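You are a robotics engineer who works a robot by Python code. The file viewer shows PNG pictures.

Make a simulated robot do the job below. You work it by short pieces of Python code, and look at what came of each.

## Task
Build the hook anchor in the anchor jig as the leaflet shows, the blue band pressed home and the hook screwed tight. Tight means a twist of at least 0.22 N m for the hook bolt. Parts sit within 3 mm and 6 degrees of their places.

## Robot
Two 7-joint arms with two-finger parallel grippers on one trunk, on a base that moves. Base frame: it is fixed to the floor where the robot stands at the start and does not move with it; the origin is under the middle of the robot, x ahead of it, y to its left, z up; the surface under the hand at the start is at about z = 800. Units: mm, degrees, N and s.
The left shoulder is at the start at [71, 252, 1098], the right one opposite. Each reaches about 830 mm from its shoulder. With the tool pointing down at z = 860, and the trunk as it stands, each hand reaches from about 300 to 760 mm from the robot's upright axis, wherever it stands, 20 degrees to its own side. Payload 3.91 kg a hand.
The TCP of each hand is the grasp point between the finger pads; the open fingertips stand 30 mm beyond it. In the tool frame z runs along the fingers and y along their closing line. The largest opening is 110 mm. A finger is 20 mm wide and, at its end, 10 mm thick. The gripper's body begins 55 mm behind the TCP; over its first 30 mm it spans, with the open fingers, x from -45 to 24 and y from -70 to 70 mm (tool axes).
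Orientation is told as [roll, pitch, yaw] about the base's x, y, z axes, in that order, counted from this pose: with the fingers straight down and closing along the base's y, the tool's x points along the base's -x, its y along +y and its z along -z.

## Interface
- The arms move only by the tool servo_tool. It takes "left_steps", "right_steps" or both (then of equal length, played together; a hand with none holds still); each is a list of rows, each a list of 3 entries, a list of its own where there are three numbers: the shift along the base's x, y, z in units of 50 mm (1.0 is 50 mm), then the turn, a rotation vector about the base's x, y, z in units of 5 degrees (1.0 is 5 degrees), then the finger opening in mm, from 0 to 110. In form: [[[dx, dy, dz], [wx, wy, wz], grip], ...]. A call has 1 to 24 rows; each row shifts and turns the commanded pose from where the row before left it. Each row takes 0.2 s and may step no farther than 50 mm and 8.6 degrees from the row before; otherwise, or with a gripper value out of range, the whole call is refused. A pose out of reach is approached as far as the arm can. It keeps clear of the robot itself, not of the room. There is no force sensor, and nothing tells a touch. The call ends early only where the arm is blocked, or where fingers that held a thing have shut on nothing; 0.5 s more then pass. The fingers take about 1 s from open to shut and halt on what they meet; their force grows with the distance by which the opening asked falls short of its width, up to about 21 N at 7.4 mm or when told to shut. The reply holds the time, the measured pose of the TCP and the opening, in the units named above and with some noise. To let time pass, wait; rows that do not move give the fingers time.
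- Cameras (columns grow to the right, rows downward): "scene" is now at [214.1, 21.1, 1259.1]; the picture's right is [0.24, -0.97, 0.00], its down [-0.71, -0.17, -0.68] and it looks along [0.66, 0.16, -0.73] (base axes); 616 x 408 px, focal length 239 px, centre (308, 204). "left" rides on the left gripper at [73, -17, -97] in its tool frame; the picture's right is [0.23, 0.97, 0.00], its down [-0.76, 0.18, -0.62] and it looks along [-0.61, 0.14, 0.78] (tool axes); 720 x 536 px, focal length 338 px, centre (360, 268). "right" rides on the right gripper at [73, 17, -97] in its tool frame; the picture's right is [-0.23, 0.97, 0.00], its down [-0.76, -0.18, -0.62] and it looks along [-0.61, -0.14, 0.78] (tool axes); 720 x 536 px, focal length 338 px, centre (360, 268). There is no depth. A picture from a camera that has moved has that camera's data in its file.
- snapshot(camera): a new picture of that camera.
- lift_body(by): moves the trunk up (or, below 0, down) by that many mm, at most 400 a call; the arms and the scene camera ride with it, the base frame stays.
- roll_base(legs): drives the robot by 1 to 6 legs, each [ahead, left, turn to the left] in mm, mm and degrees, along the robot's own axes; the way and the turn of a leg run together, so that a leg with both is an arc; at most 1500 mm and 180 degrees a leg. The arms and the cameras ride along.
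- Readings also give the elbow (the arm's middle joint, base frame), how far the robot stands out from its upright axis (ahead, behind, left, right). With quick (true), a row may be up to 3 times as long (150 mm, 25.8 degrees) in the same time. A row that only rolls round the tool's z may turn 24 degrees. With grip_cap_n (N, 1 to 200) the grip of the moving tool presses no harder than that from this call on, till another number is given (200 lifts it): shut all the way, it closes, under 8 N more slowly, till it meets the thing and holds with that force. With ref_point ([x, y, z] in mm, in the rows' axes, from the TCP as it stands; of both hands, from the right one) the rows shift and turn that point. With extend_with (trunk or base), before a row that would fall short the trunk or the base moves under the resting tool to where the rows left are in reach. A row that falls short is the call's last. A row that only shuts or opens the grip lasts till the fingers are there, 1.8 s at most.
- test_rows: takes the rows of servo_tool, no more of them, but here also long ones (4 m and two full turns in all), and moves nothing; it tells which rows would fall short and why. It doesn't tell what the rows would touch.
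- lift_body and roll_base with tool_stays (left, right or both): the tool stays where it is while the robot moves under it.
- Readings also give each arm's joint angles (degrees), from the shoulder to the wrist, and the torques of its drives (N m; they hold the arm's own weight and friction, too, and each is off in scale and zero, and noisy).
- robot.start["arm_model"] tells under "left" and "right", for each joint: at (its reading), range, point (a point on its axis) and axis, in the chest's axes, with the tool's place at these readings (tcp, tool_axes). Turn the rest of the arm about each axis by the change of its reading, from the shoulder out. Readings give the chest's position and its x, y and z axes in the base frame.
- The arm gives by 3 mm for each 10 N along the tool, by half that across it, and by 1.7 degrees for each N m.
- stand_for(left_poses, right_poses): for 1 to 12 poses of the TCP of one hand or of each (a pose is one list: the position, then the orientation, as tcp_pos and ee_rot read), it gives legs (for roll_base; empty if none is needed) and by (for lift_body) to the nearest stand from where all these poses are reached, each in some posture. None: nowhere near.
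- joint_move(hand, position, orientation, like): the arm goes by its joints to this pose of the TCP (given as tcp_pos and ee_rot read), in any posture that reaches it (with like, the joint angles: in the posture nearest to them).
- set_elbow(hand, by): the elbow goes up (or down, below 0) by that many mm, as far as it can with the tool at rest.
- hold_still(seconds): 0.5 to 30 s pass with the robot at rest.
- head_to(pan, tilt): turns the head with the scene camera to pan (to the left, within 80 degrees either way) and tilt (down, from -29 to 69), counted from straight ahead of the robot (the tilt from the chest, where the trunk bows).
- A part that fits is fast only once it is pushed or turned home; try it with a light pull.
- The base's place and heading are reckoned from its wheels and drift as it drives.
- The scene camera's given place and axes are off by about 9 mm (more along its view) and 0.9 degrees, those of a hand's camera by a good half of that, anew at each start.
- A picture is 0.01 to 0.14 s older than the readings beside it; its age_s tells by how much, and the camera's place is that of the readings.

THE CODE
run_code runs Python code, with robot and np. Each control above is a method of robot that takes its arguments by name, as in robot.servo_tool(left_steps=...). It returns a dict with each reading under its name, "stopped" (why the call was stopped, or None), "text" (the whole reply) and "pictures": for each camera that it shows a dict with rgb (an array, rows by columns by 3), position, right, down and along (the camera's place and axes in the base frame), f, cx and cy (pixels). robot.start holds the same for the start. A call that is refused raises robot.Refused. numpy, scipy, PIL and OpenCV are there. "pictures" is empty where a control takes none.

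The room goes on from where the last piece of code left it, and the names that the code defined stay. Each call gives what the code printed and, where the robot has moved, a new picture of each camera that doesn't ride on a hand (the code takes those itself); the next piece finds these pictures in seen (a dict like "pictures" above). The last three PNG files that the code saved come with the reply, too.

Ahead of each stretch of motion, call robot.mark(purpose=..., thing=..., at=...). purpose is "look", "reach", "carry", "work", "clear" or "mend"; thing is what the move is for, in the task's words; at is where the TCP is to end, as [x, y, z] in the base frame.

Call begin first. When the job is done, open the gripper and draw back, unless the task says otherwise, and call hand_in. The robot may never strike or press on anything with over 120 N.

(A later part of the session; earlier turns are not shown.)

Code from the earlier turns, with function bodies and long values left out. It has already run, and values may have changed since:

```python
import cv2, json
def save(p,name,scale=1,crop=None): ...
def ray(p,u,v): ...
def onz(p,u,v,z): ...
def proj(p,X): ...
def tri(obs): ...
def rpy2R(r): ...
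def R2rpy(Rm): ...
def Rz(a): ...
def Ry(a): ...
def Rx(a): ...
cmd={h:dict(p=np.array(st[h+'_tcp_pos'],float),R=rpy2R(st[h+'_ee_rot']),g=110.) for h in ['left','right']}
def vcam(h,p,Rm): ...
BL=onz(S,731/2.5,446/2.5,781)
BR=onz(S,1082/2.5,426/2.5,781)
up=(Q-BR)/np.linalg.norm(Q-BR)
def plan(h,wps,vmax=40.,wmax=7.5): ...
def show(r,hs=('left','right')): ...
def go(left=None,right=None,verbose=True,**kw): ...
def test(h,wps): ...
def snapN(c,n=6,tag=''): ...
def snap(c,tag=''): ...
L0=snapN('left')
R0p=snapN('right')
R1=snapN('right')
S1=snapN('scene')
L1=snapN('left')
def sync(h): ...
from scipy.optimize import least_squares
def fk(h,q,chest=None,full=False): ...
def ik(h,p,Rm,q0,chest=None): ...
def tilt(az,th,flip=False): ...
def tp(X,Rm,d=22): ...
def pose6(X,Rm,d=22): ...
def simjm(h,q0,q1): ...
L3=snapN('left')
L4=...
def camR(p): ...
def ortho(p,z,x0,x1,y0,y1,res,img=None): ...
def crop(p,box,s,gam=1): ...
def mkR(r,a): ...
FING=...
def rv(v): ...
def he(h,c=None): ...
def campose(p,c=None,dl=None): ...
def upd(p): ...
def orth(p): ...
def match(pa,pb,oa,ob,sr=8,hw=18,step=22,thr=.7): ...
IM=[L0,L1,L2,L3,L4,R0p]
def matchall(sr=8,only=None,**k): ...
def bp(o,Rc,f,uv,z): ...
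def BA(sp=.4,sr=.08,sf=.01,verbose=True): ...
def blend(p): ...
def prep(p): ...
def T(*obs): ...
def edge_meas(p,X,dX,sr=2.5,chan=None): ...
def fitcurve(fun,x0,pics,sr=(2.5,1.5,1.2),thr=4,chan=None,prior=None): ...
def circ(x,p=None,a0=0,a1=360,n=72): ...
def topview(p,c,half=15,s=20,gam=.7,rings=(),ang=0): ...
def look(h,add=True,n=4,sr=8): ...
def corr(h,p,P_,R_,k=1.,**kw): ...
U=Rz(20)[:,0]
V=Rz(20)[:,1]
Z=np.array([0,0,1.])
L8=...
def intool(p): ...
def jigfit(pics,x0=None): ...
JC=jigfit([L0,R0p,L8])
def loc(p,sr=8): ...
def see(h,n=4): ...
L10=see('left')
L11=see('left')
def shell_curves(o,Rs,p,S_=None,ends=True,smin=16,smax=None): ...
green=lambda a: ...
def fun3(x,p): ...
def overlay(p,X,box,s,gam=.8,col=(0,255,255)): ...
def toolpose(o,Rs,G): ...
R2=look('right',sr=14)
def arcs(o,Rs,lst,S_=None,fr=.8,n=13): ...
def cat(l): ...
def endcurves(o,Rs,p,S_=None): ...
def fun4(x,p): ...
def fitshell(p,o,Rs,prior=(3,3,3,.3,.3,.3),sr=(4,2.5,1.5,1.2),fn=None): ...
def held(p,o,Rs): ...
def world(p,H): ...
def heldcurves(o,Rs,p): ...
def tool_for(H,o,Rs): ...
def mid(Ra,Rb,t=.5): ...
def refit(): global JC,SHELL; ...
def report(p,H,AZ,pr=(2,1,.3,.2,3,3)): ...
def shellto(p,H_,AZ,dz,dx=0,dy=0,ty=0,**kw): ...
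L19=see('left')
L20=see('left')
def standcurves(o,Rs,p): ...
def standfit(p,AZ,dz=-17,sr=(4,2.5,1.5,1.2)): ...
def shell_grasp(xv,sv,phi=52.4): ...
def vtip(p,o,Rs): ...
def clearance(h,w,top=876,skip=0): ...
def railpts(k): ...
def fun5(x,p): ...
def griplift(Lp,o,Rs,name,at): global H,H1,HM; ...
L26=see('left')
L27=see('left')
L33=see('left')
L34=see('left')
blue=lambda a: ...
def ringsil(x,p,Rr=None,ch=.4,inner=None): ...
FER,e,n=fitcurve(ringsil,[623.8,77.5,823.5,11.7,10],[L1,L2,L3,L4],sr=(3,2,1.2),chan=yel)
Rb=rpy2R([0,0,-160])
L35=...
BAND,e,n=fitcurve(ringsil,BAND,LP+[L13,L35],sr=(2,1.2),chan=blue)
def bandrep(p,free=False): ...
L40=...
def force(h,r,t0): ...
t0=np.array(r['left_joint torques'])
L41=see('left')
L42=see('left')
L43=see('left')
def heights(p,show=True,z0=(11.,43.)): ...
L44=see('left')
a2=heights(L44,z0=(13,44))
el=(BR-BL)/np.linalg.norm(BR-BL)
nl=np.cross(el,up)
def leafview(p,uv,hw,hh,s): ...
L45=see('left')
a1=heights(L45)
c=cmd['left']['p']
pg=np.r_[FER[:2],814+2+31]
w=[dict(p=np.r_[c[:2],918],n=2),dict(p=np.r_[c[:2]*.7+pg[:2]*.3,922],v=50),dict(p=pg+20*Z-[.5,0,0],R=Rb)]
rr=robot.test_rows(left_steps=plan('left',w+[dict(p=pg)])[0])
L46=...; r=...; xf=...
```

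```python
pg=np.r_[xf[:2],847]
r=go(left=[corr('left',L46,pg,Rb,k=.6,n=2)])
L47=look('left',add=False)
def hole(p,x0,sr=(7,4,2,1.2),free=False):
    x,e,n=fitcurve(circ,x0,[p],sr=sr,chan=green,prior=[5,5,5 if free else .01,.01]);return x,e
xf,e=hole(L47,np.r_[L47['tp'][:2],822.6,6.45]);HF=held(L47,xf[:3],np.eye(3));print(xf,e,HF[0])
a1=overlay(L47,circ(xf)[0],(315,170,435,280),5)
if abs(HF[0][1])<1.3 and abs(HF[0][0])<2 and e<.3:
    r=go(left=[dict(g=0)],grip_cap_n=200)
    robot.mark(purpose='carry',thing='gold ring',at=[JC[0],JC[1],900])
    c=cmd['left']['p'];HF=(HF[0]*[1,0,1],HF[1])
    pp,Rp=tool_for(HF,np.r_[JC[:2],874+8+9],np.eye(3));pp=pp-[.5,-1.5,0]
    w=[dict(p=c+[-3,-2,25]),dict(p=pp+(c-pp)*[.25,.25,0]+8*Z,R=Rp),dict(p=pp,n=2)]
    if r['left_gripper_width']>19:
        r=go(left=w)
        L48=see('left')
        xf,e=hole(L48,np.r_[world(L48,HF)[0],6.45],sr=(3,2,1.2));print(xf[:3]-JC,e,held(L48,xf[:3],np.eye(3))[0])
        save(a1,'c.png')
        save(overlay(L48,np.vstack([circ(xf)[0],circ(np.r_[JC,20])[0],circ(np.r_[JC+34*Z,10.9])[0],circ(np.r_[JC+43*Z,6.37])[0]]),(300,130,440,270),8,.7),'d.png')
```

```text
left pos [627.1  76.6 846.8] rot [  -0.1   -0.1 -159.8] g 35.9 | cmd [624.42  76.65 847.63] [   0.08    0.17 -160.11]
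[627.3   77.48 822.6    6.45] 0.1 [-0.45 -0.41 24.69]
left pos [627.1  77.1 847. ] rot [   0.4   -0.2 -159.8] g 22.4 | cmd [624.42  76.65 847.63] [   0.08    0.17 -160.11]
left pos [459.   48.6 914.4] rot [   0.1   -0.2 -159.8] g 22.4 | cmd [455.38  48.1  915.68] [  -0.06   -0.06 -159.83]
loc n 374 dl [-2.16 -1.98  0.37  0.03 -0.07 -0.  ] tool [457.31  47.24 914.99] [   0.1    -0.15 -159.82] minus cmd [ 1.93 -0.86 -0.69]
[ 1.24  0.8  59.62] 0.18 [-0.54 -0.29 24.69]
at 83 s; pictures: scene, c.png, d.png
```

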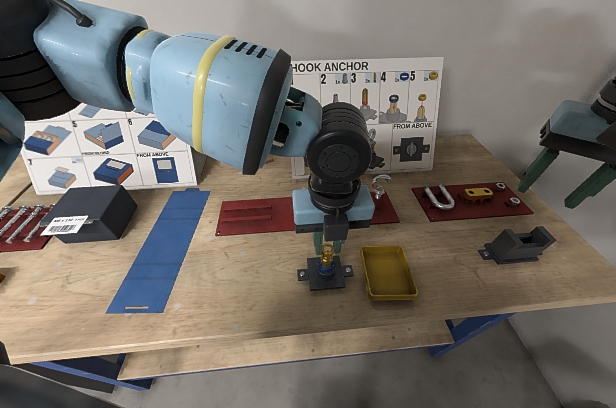

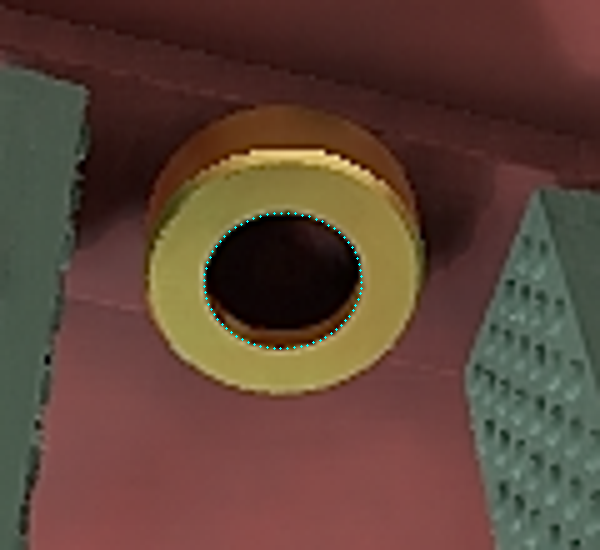

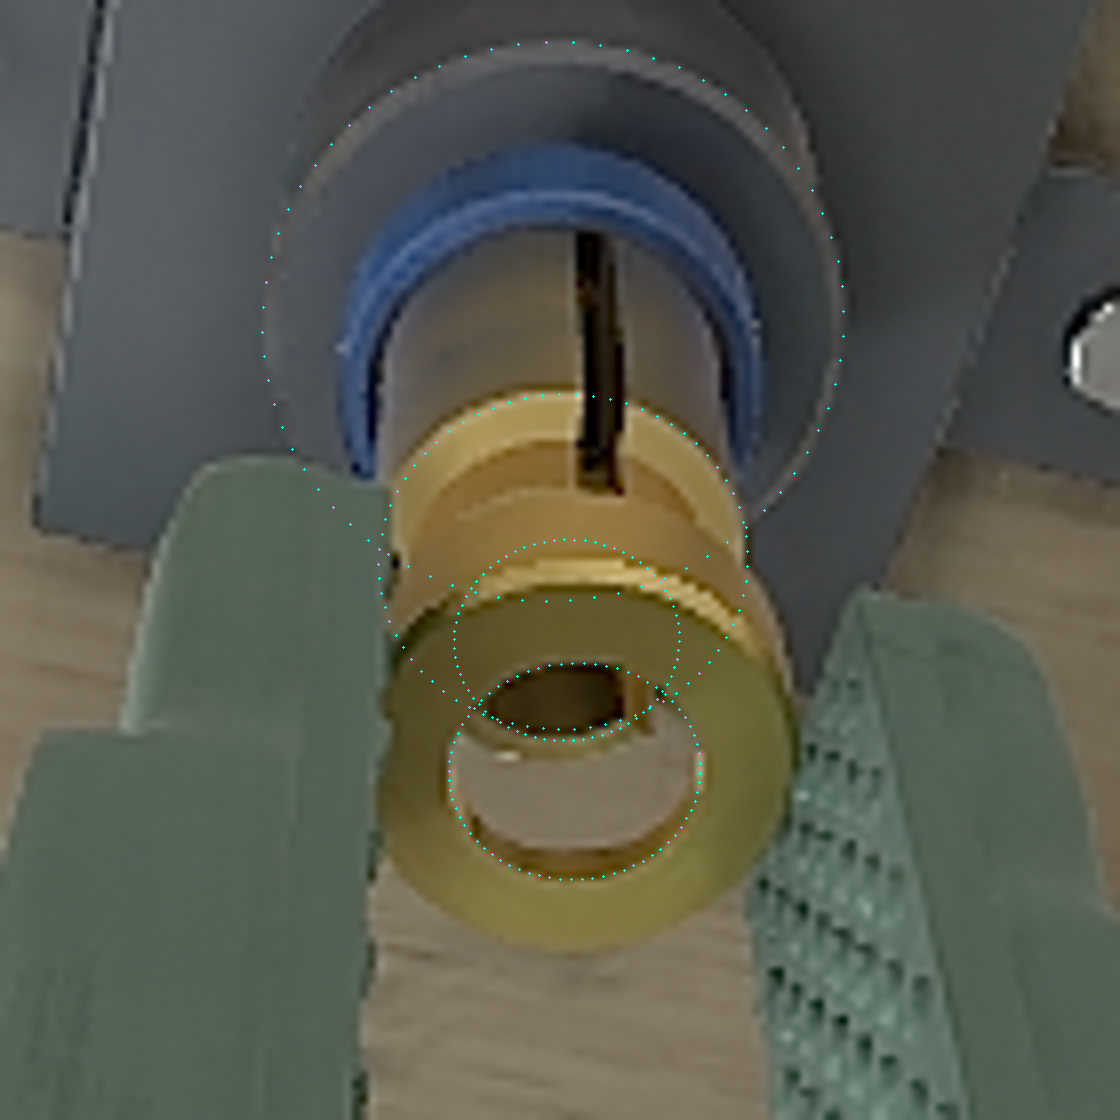

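```python
HF=(held(L48,xf[:3],np.eye(3))[0],HF[1]);TC=JC+.35*U
r=go(left=[dict(p=cmd['left']['p']+np.r_[(TC-xf[:3])[:2],-6.2],n=2)])
L49=see('left');t0=np.array(r['left_joint torques'])
xf,e=hole(L49,np.r_[world(L49,HF)[0],6.45],sr=(2,1.2));print(xf[:3]-TC,e)
if np.linalg.norm((xf[:3]-TC)[:2])<1.2:
    c=cmd['left']['p']+np.r_[(TC-xf[:3])[:2]*.8,0];dz=xf[2]-JC[2]-45.3
    r=go(left=[dict(p=c-1*Z),dict(p=c-(dz+1.5)*Z,n=4)])
    L50=see('left');print(force('left',r,t0))
    xf,e=hole(L50,np.r_[world(L50,HF)[0],6.45],sr=(3,2,1.2));print(xf[:3]-TC,e,held(L50,xf[:3],np.eye(3))[0])
    save(overlay(L50,np.vstack([circ(xf)[0],circ(np.r_[JC,20])[0],circ(np.r_[JC+34*Z,10.9])[0]]),(300,130,440,270),8,.7),'d.png')
```

```text
left pos [456.6  46.7 906.9] rot [   0.    -0.3 -159.8] g 22.4 | cmd [454.48  47.42 909.48] [  -0.06   -0.06 -159.83]
loc n 354 dl [-0.42 -0.39  1.22 -0.03  0.01 -0.04] tool [456.65  47.18 908.73] [   0.01   -0.35 -159.83] minus cmd [ 2.18 -0.24 -0.75]
[ 0.21  0.56 53.36] 0.18
left pos [457.1  47.5 901.1] rot [   0.1   -0.3 -159.8] g 22.4 | cmd [454.31  46.98 899.93] [  -0.06   -0.06 -159.83]
loc n 339 dl [-1.28 -2.24 -0.12  0.01 -0.   -0.06] tool [456.15  45.53 900.87] [   0.12   -0.27 -159.87] minus cmd [ 1.84 -1.45  0.94]
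[-0.82 -0.05  4.7 ]
[-0.31 -1.07 45.5 ] 0.13 [-0.56 -0.28 24.69]
at 85 s; pictures: scene, d.png
```

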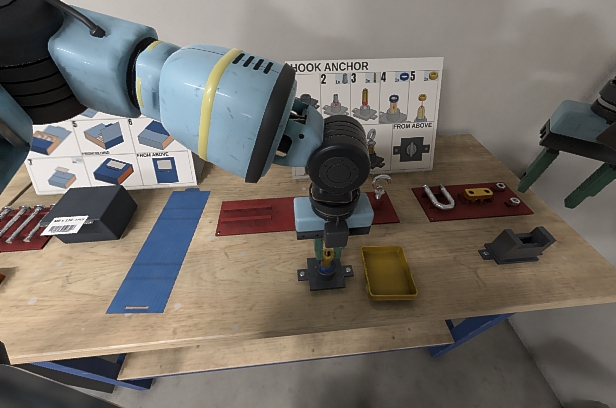

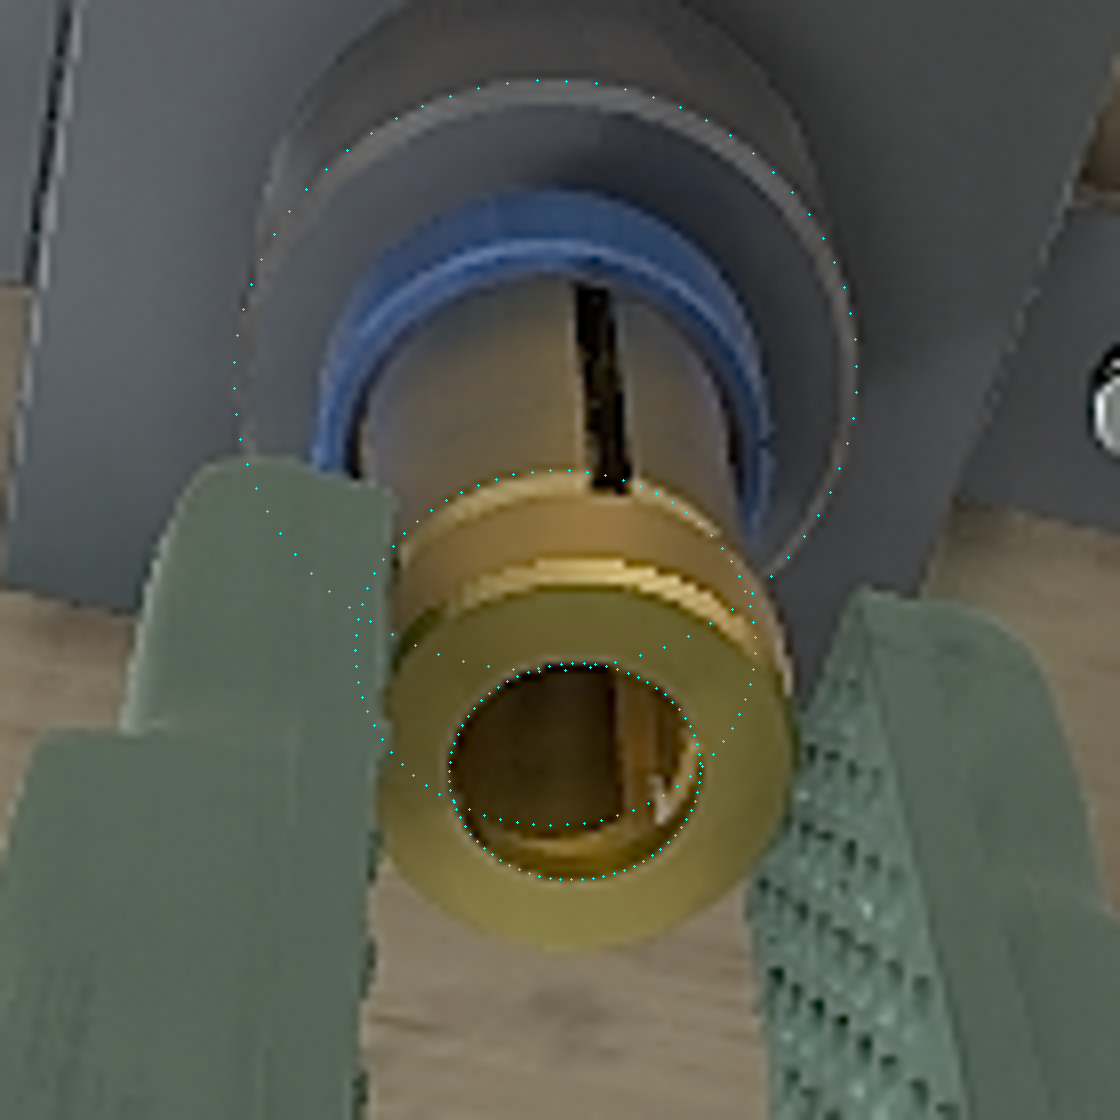

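```python
r=go(left=[dict(p=cmd['left']['p']+[0,.8,-2],n=2)])
L51=see('left');print(force('left',r,t0))
xf,e=hole(L51,np.r_[world(L51,HF)[0],6.45],sr=(3,2,1.2));print(xf[:3]-JC,e,held(L51,xf[:3],np.eye(3))[0])
r=go(left=[dict(p=cmd['left']['p']+2.8*Z),dict(g=44)])
L52=see('left')
xf,e=hole(L52,np.r_[JC+45.2*Z,6.45],sr=(3,2,1.2));print(xf[:3]-JC,e)
save(np.hstack([overlay(p,np.vstack([circ(xf)[0],circ(np.r_[JC,20])[0],circ(np.r_[JC+34*Z,10.9])[0]]),(320,130,420,270),7,.7) for p in (L51,L52)]),'d.png')
WASH=fitcurve(circ,[643.4,26.5,816.2,6.48],[L1,L3,L4,L8,L35,L46],chan=green);print(WASH)
print(fitcurve(circ,[643.4,26.5,816.2,16.1],[L1,L3,L4,L35,L46],chan=green))
for yaw in (-160,-70,-115):
    test('left',[dict(p=[643.4,26.5,870],R=rpy2R([0,0,yaw])),dict(p=[643.4,26.5,841])])
print(ik('left',np.array([643.4,26.5,841]),Rb,np.array(r['left_joint angles'])))
```

```text
left pos [456.8  47.7 901. ] rot [   0.2   -0.2 -159.8] g 22.4 | cmd [454.31  47.78 897.93] [  -0.06   -0.06 -159.83]
loc n 337 dl [-1.32 -2.25 -0.18  0.01  0.06 -0.06] tool [455.83  45.75 900.73] [   0.18   -0.25 -159.87] minus cmd [ 1.52 -2.02  2.8 ]
[-0.3  -0.31  8.04]
[-0.29 -0.76 45.35] 0.14 [-0.56 -0.27 24.69]
left pos [457.3  47.8 899.1] rot [   0.3   -0.1 -159.8] g 44.7 | cmd [454.31  47.78 900.73] [  -0.06   -0.06 -159.83]
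loc n 342 dl [-1.07 -1.64  0.23 -0.02  0.06 -0.06] tool [456.55  47.13 899.55] [   0.25   -0.23 -159.87] minus cmd [ 2.24 -0.65 -1.18]
[-0.35 -0.65 45.2 ] 0.14
(array([643.55,  26.42, 816.03,   6.49]), 0.17, 436)
(array([643.53,  26.44, 815.74,  16.09]), 0.19, 337)
every row is in reach
every row is in reach
every row is in reach
(array([ 113.65,   -1.38,  -91.34,   41.7 ,   86.71,  -84.55, -116.7 ]), np.float64(0.006048143645980179))
at 86 s; pictures: scene, d.png
```

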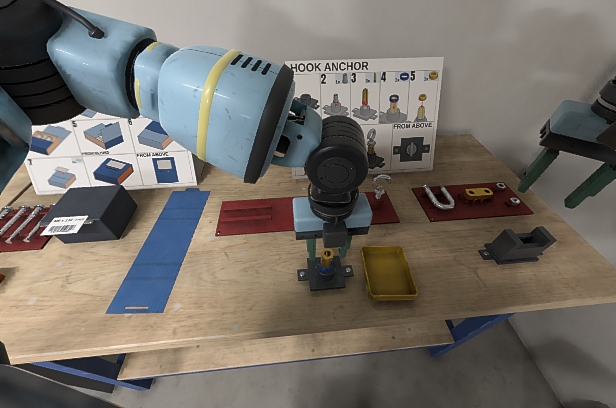

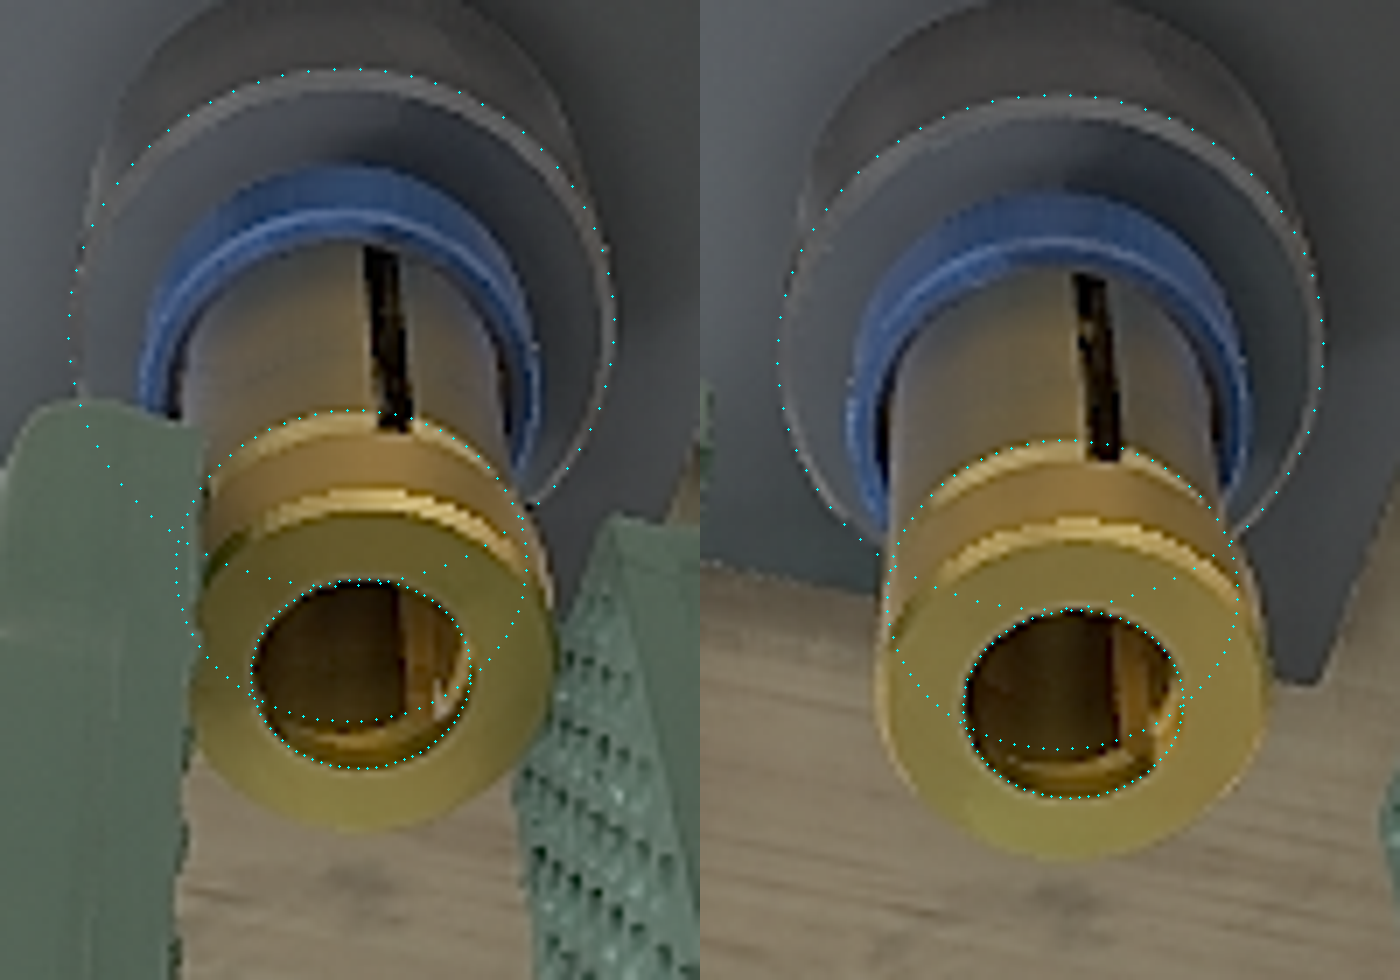

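```python
S2=snapN('scene',8)
# calibrate the scene camera on known points
pts=np.array([[439.29,90.7,807.6],[471.3,2.3,807.4],[*JC[:2],831.4],[601,191.7,835],[608.1,123.4,822.9],[625.2,76.5,822.5],[643.5,26.4,816.1],[481.7,311.3,803.8]])
uv=np.array([[681,762],[1002,734],[847,704],[526,243],[719,290],[860,279],[1005,281],[72,492]])/7+[205,165]
def scal(x):
    q=dict(S1);Rc=camR(S1)@rv(x[3:]);q['position']=S1['position']+x[:3];q['right'],q['down'],q['along']=Rc.T;return q
s=least_squares(lambda x:np.r_[(proj(scal(x),pts)-uv).ravel()/.3,x/[8,8,8,.8,.8,.8]],np.zeros(6));S1c=scal(s.x);print(s.x,np.abs(s.fun[:16]).max()*.3)
def sideview(p,c,az,hw=35,z0=800,z1=920,s=7,gam=.7):
    A,B=np.meshgrid((np.arange(2*hw*s)+.5)/s-hw,z1-(np.arange((z1-z0)*s)+.5)/s)
    q=proj(p,np.r_[c[:2],0]+A[...,None]*Rz(az)[:,0]+B[...,None]*Z).astype(np.float32)
    a=cv2.remap(p['rgb'].astype(np.float32),q[...,0]-.5,q[...,1]-.5,cv2.INTER_CUBIC)
    a=(255*(np.clip(a,0,255)/255)**gam).astype(np.uint8).copy()
    for z in range(z0+(-z0)%10,z1,10): cv2.line(a,(hw*s-6,(z1-z)*s),(hw*s+6,(z1-z)*s),(0,255,255),1);cv2.putText(a,str(z),(0,(z1-z)*s+4),0,.4,(255,255,0))
    return a
print(T((S1c,205+1212/7,165+236/7),(R0p,370+124/4,20+1008/4),(R2,1400/2,92/2)))
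print('collar',T((S1c,205+1224/7,165+186/7),(R0p,370+137/4,20+1048/4)))
save(np.hstack([sideview(p,[668,-50],-70) for p in (S1c,R0p,L0)]),'c.png')
```

```text
[ 5.43  1.69 -2.45  0.16 -0.45 -0.7 ] 0.2603646432207256
(array([666.88, -41.25, 836.3 ]), np.float64(2.4))
collar (array([666.17, -39.97, 859.3 ]), np.float64(0.3))
at 86 s; pictures: c.png
```

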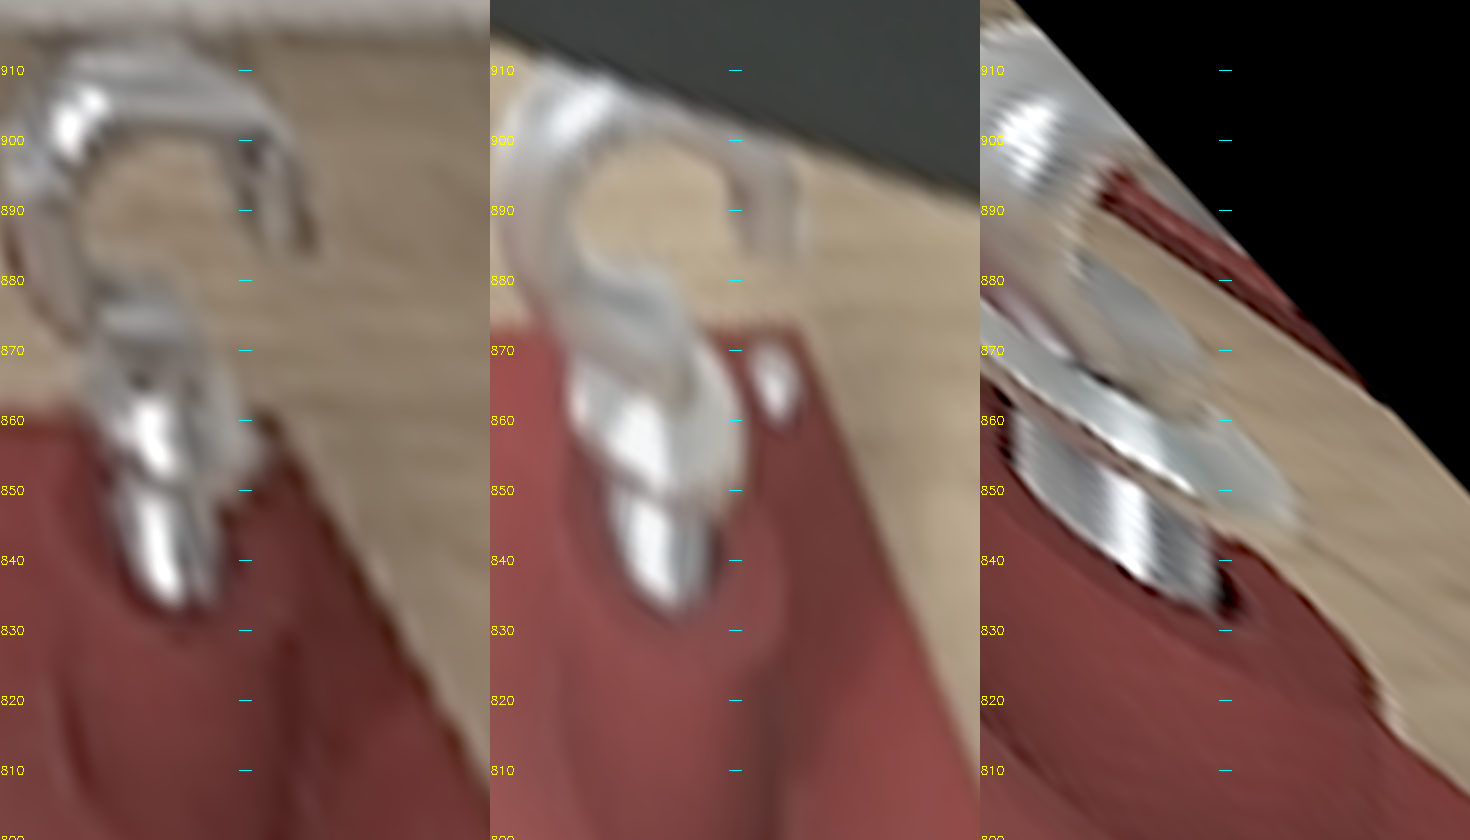

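```python
TC=xf[:3].copy()
WC=np.array([643.55,26.42,816.0]);Rw=rpy2R([0,-12,-70])
pg=WC-Rw@[0,0,25]
c=cmd['left']['p']
w=[dict(p=np.r_[c[:2],920],n=1),dict(p=np.r_[c[:2]*.35+pg[:2]*.65,915]+10*V,R=mid(cmd['left']['R'],Rw,.8)),dict(p=pg-24*Rw[:,2]-[1.5,-.5,0],R=Rw)]
print(clearance('left',w,skip=5))
def hookclear(h,w,skip=0):
    _,ps=plan(h,w,vmax=5,wmax=2);o=[]
    hp=np.array([[666,-40,888]])+23*np.array([-V*np.cos(t)+Z*np.sin(t) for t in np.linspace(0,np.pi,9)])
    for p,Rm,g in ps:
        q=(hp-p)@Rm;o.append(np.linalg.norm(np.maximum(0,np.maximum([-48,-85,-200]-q,q-[30,85,-55])),axis=1).min())
    return min(o)
print(hookclear('left',w+[dict(p=pg)]))
rr=robot.test_rows(left_steps=plan('left',w+[dict(p=pg)])[0]);print(rr['text'])
if 'every row' in rr['text']:
    robot.mark(purpose='reach',thing='washer',at=pg.tolist())
    r=go(left=w);print(r['left_joint angles'])
    L53=see('left')
    xw,e=hole(L53,np.r_[WC,6.49]);print(xw,e)
    save(overlay(L53,circ(xw)[0],(0,0,720,380),2),'c.png')
```

```text
[ 12.71 120.78  85.96 916.24]
19.959747923475575
every row is in reach
left pos [641.1  36.7 862. ] rot [  0.1 -12.1 -69.8] g 44.7 | cmd [638.57  36.49 863.93] [  0. -12. -70.]
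[129.3, 7.1, -119.4, 59.7, 118.6, -60.1, -25.8]
loc n 196 dl [-0.08 -1.81  0.68  0.    0.03 -0.04] tool [640.99  35.48 862.76] [  0.08 -12.06 -69.8 ] minus cmd [ 2.42 -1.02 -1.17]
[643.65  26.32 816.     6.49] 0.08
at 89 s; pictures: scene, c.png
```

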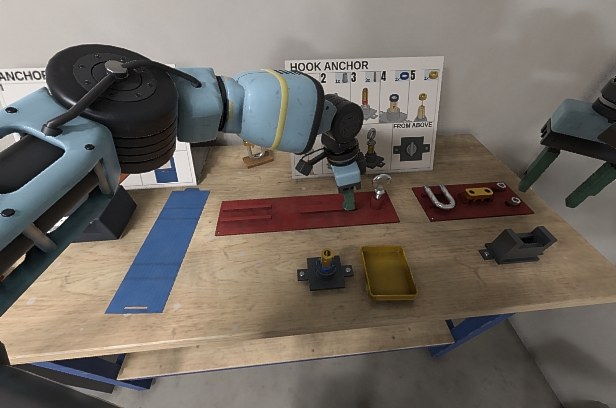

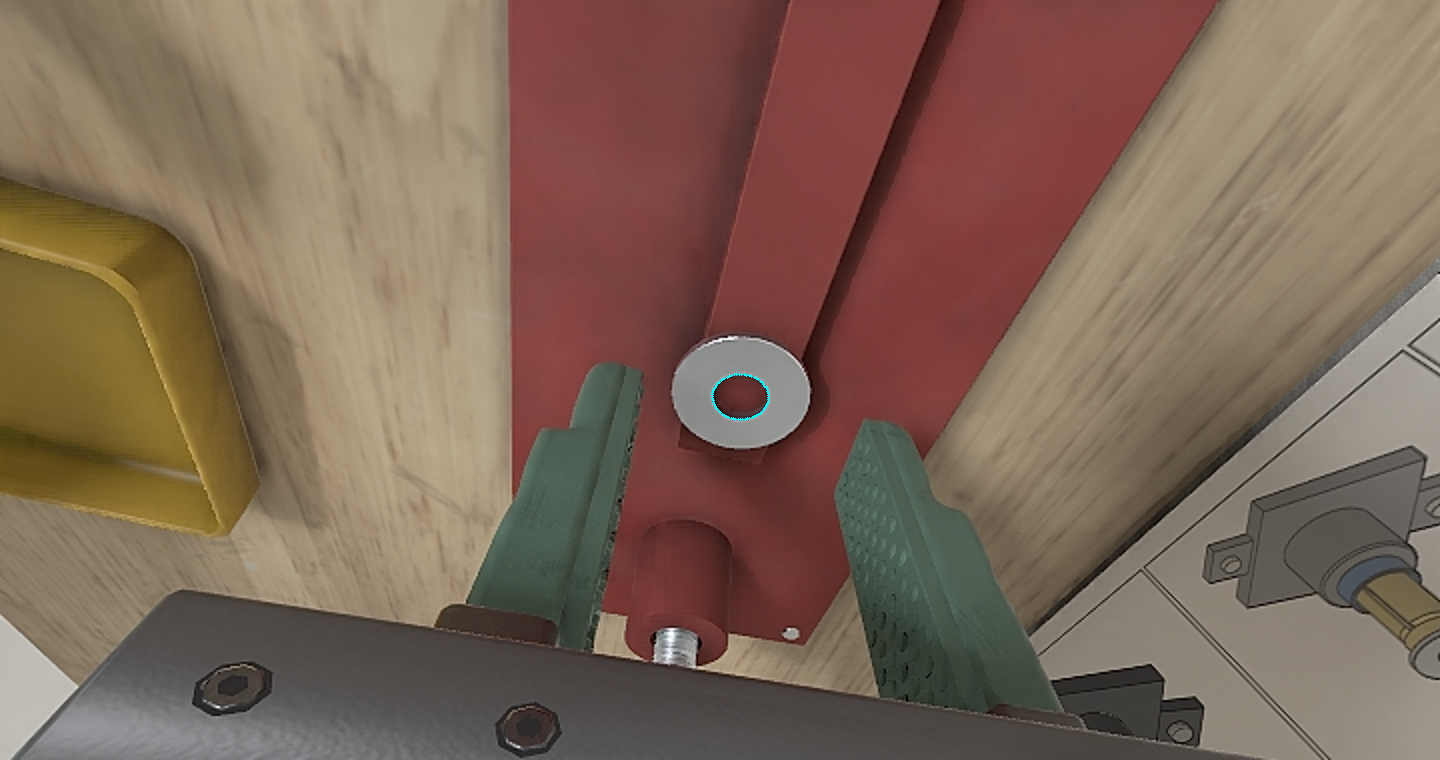

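```python
pg=xw[:3]-Rw@[0,0,25]
r=go(left=[corr('left',L53,pg,Rw,k=.9,n=2)])
L54=see('left')
xw,e=hole(L54,np.r_[WC,6.49]);HW=held(L54,xw[:3],np.eye(3));print(xw,e,HW[0])
a1=overlay(L54,circ(xw)[0],(315,170,435,280),5)
def washfit(p,sr=(3,2,1.2)):
    o,Rr=world(p,HW)
    def fn(x,p):
        Q=rv(p['tR'][:,1]*x[2])@Rr@Rz(R2rpy(p['tR'])[2]);X,D=cat([circ(np.r_[0,0,0,6.49],n=40),circ(np.r_[0,0,-.1,16.05],a0=-50,a1=70,n=20),circ(np.r_[0,0,-.1,16.05],a0=110,a1=230,n=20)])
        return o+[x[0],x[1],0]+X@Q.T,D@Q.T
    x,e,n=fitcurve(fn,[0,0,0.],[p],sr=sr,chan=None)
    print('washer',x,e,'centre - ring',o+[x[0],x[1],0]-TC)
    return o+[x[0],x[1],0],fn(x,p)[0]
if abs(HW[0][1])<1.3 and abs(HW[0][0])<2 and e<.3:
    r=go(left=[dict(g=0)],grip_cap_n=12)
    robot.mark(purpose='carry',thing='washer',at=[TC[0]-2,TC[1]+5,903])
    c=cmd['left']['p'];HW=(HW[0]*[1,0,1]+[0,-.25,0],HW[1])
    pp,Rp=tool_for(HW,TC+12*Z,np.eye(3));pp=pp-[1.8,-1,-.7]
    w=[dict(p=c-25*Rw[:,2]),dict(p=pp+(c-pp)*[.25,.25,0]+12*Z,R=Rp),dict(p=pp,n=2)]
    if r['left_gripper_width']>28:
        r=go(left=w)
        L55=see('left');ow,Xw=washfit(L55)
        save(a1,'c.png')
        save(overlay(L55,np.vstack([Xw,circ(np.r_[JC,20])[0],circ(np.r_[TC,6.45])[0],circ(np.r_[TC,11])[0]]),(300,130,440,280),8,.7),'d.png')
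```

```text
left pos [639.9  32.5 841.4] rot [  0.3 -12.1 -70. ] g 44.7 | cmd [639.69  32.12 841.51] [ -0.07 -11.95 -70.18]
loc n 161 dl [ 0.78 -1.35 -0.1   0.01 -0.01  0.03] tool [641.38  31.62 841.41] [  0.31 -12.14 -69.97] minus cmd [ 1.68 -0.5  -0.1 ]
[643.66  26.38 816.     6.49] 0.08 [-0.24  0.2  26.04]
left pos [640.1  32.5 841.6] rot [  0.3 -12.1 -70. ] g 31.4 | cmd [639.69  32.12 841.51] [ -0.07 -11.95 -70.18]
left pos [453.5  52.3 915.1] rot [  0.7 -12.4 -69.9] g 31.4 | cmd [451.42  52.22 914.01] [  0.31 -12.14 -69.97]
loc n 223 dl [-0.51 -1.85  0.01  0.01  0.01 -0.04] tool [452.85  51.36 914.88] [  0.65 -12.28 -69.95] minus cmd [ 1.43 -0.86  0.87]
washer [-0.04  0.22  0.93] 0.19 centre - ring [-0.24  0.36 13.59]
at 93 s; pictures: scene, c.png, d.png
```

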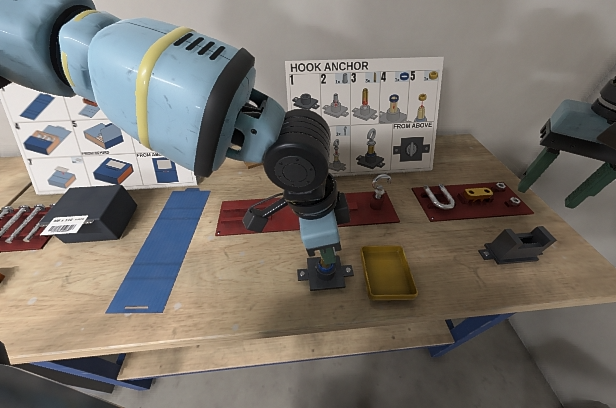

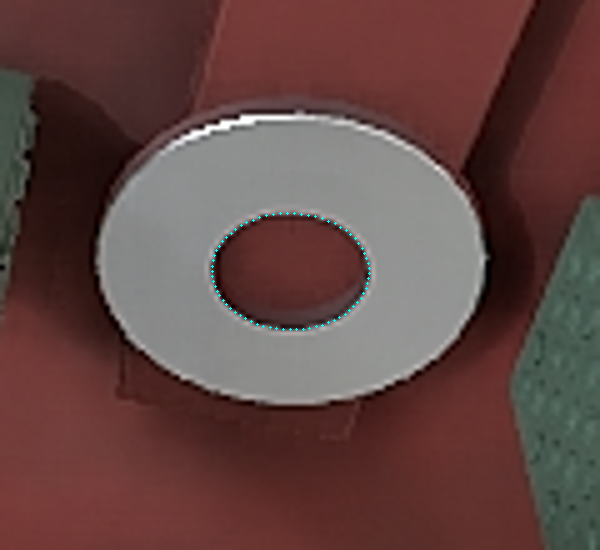

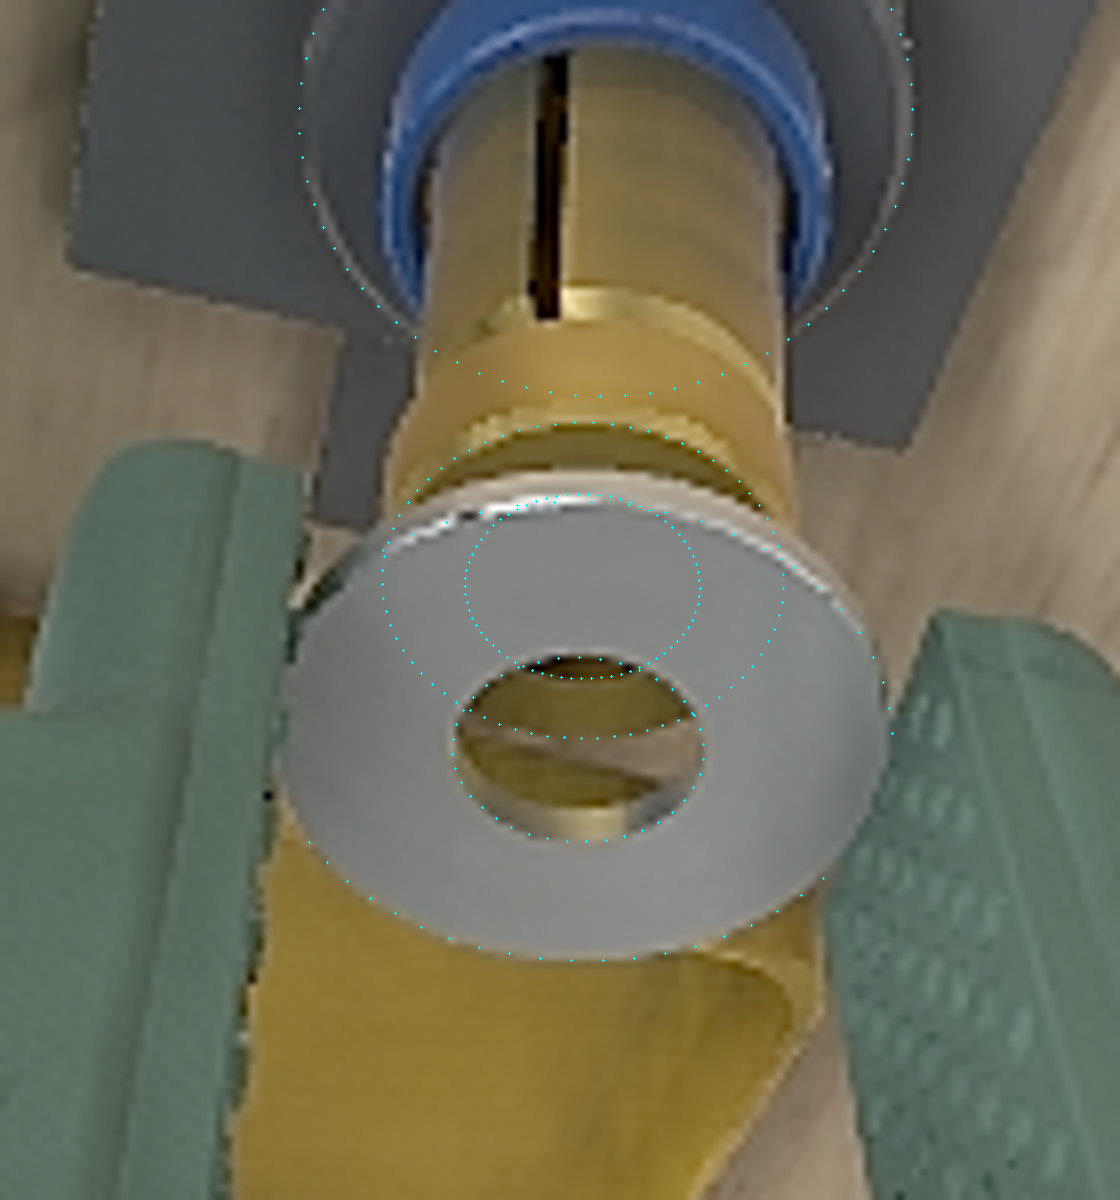

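```python
TC=TC+.35*U
r=go(left=[dict(p=cmd['left']['p']+(TC+3.4*Z-ow),n=3)])
L56=see('left');ow,Xw=washfit(L56);t0=np.array(r['left_joint torques'])
d=TC+2.3*Z-ow
r=go(left=[dict(p=cmd['left']['p']+d*[.8,.8,1])])
L57=see('left');ow,Xw=washfit(L57);print(force('left',r,t0))
a1=overlay(L57,np.vstack([Xw,circ(np.r_[JC,20])[0]]),(315,130,435,280),6,.7)
if np.linalg.norm((ow-TC)[:2])<.8:
    r=go(left=[dict(g=46)])
    L58=see('left');ow,Xw=washfit(L58)
    a1=np.hstack([a1,overlay(L58,np.vstack([Xw,circ(np.r_[JC,20])[0]]),(315,130,435,280),6,.7)])
save(a1,'d.png')
save(np.vstack([np.hstack([crop(R0p,(190,205,260,275),7,.6),crop(R2,(250,190,320,260),7,.6)]),
 np.hstack([crop(R0p,(465,145,535,215),7,.6),crop(R2,(390,160,460,230),7,.6)])]),'f.png')
```

```text
left pos [453.5  52.7 904.4] rot [  0.6 -12.2 -69.9] g 31.4 | cmd [451.99  51.98 903.82] [  0.31 -12.14 -69.97]
loc n 191 dl [ 0.28 -1.39 -0.55  0.03  0.05 -0.07] tool [453.51  51.35 904.  ] [  0.58 -12.18 -69.99] minus cmd [ 1.52 -0.62  0.19]
washer [-0.06  0.21  1.02] 0.19 centre - ring [0.01 0.25 2.7 ]
left pos [453.4  52.6 904.2] rot [  0.6 -12.2 -69.9] g 31.4 | cmd [451.98  51.78 903.41] [  0.31 -12.14 -69.97]
loc n 190 dl [ 0.25 -1.33 -0.56  0.07  0.08 -0.06] tool [453.38  51.29 903.82] [  0.57 -12.15 -69.98] minus cmd [ 1.4  -0.48  0.4 ]
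washer [-0.06  0.22  1.04] 0.19 centre - ring [-0.11  0.21  2.51]
[-0.13  0.37  2.37]
left pos [452.7  51.7 902.9] rot [  0.6 -12.2 -69.9] g 46.1 | cmd [451.98  51.78 903.41] [  0.31 -12.14 -69.97]
loc n 201 dl [ 0.51 -1.04 -0.09 -0.03 -0.02 -0.07] tool [453.42  51.26 902.65] [  0.62 -12.21 -69.98] minus cmd [ 1.44 -0.52 -0.76]
washer [ 0.66 -0.9  -0.29] 0.19 centre - ring [ 0.68 -0.95  1.35]
at 95 s; pictures: scene, d.png, f.png
```

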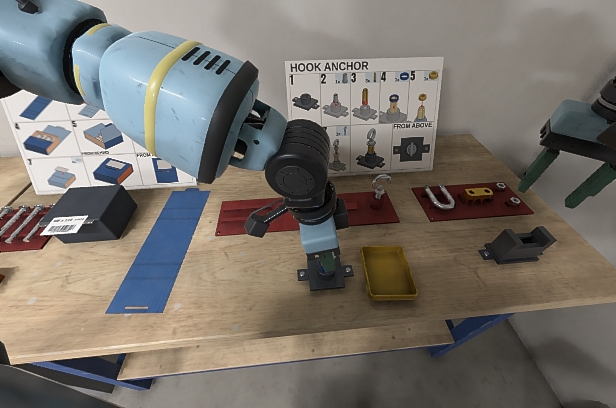

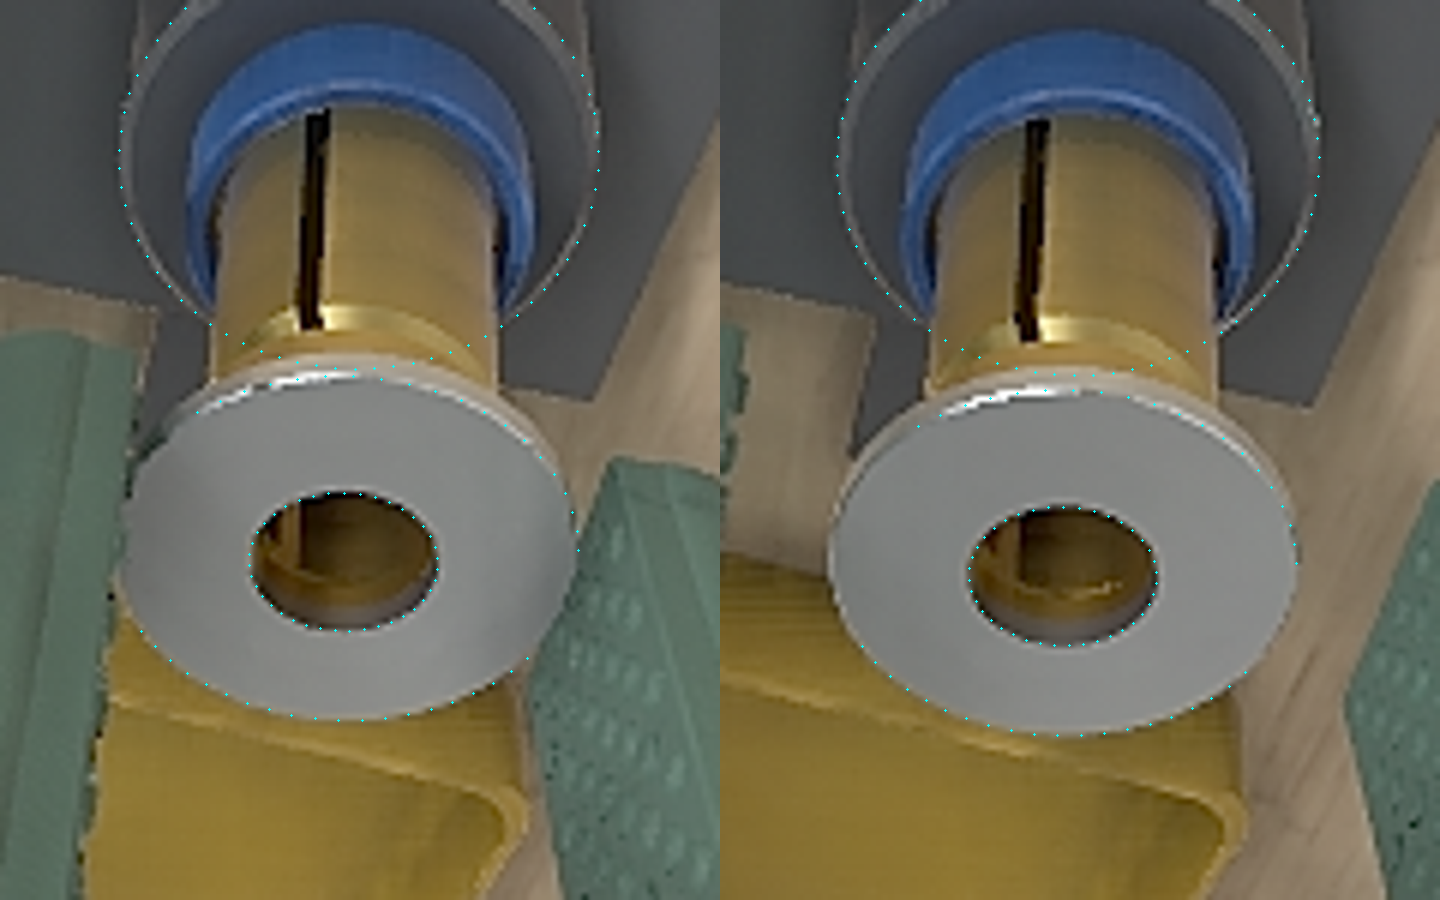

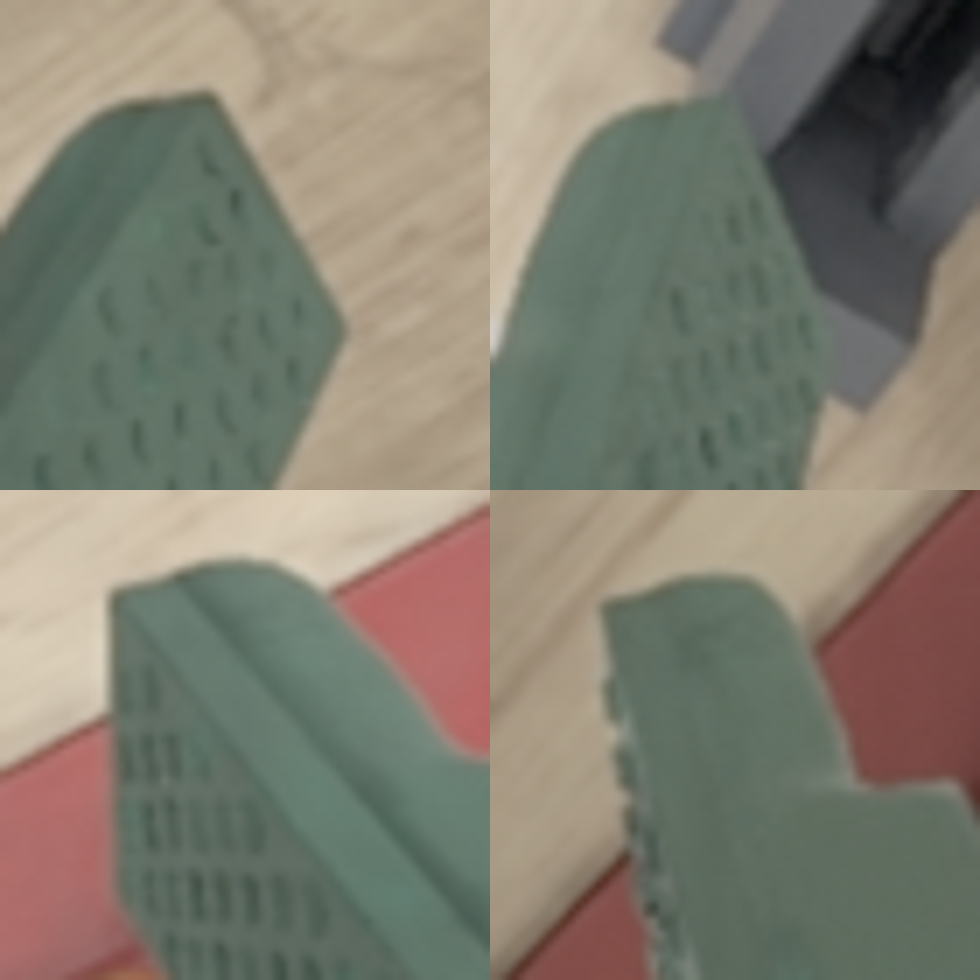

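```python
FING['right']=[(110.1,-1,1,190+213/7,205+90/7),(110.1,-1,-1,190+349/7,205+327/7),(50.3,-1,1,250+240/7,190+92/7),(50.3,-1,-1,250+345/7,190+345/7),
 (110.1,1,1,465+109/7,145+101/7),(110.1,1,-1,465+116/7,145+402/7),(50.3,1,1,390+109/7,160+113/7)]
c=cmd['left']['p'];Ro=rpy2R([0,-52,-70]);po=np.r_[JC[:2],885]+90*V-31*Ro[:,2]
wl=[dict(p=c+22*V+14*Z,g=60),dict(p=po,R=Ro,n=7)]
HK=np.array([666,-40.,0]);Rh=rpy2R([0,0,-70])
wr=[dict(p=HK+962*Z,R=Rh,g=32,n=8)]
test('left',wl);test('right',wr+[dict(p=HK+900*Z)])
print(ik('right',HK+900*Z,Rh,np.array(r['right_joint angles'])),ik('right',HK+962*Z,Rh,np.array(r['right_joint angles'])),r['chest position'],r['chest axes'])
```

```text
every row is in reach
every row is in reach
(array([120.27,  -4.98, -93.73,  30.58, -86.59,  88.38, -74.49]), np.float64(0.003803999222342259)) (array([126.22,  -6.16, -94.09,  27.97, -82.86,  93.28, -75.88]), np.float64(0.005284661056100223)) [52.4, -0.8, 1106.9] [[0.8666, 0.0, -0.4991], [0.0, 1.0, 0.0], [0.4991, 0.0, 0.8666]]
at 95 s; pictures: scene
```

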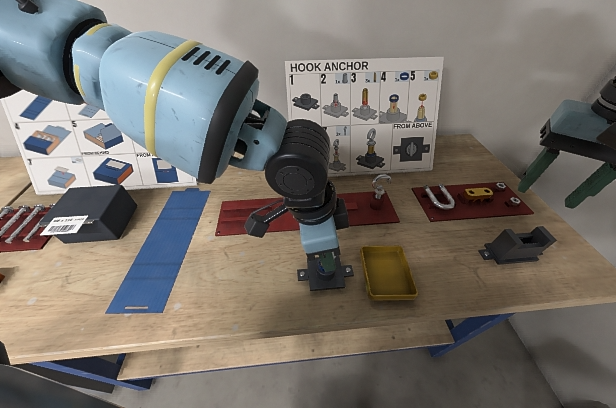

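```python
robot.mark(purpose='reach',thing='hook bolt',at=[666,-40,902])
r=go(left=wl,right=wr);print(r['right_joint angles'])
R3=look('right',sr=12);refit()
print([ (p['dl'].round(2).tolist()) for p in IM if p['cam']=='right'])
L59=see('left')
save(R3,'r1.png',2,(0,0,720,380));save(L59,'l1.png',2,(0,0,720,380))
save(np.hstack([topview(R3,[666,-40,z],30,8,.7,rings=(6,11),ang=20) for z in (840,860,905)]),'c.png')
```

```text
left pos [417.9 154.1 902.8] rot [ -0.1 -52.  -69.6] g 60.3 | cmd [416.29 153.99 904.09] [ -0. -52. -70.]
right pos [668.3 -41.2 964.2] rot [ -0.1  -0.2 -70.2] g 31.3 | cmd [666. -40. 962.] [  0.   0. -70.]
[125.4, -5.7, -91.4, 28.7, -85.8, 93.9, -75.3]
matches 154
{'left': array([-3.15, -4.97,  1.7 ,  0.45, -0.17, -0.15]), 'right': array([-4.41,  5.11, -2.84,  0.2 ,  0.08,  0.3 ]), 'z': np.float64(799.4578461810507), 'f': {'left': np.float64(338.100240830474), 'right': np.float64(338.10017944480313)}, 'fe': array([ 1.09,  9.7 , 30.93])} rms mm 0.11760830812698093 cost 210.9334547869541
dl [-1.06  0.99 -1.21  0.1   0.15 -0.02] tool [667.18 -40.1  962.7 ] [ -0.14  -0.13 -70.2 ] minus cmd [ 1.18 -0.1   0.7 ]
JC [455.71  46.69 830.49]
[[0.57, -0.8, 0.64, -0.0, -0.06, 0.05], [-0.15, -0.45, 0.51, 0.05, -0.07, -0.05], [-1.06, 0.99, -1.21, 0.1, 0.15, -0.02]]
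loc n 330 dl [-0.59  0.34  1.04  0.01 -0.08  0.13] tool [417.3  154.8  903.98] [  0.09 -52.02 -69.63] minus cmd [ 1.01  0.82 -0.1 ]
at 97 s; pictures: scene, r1.png, l1.png, c.png
```

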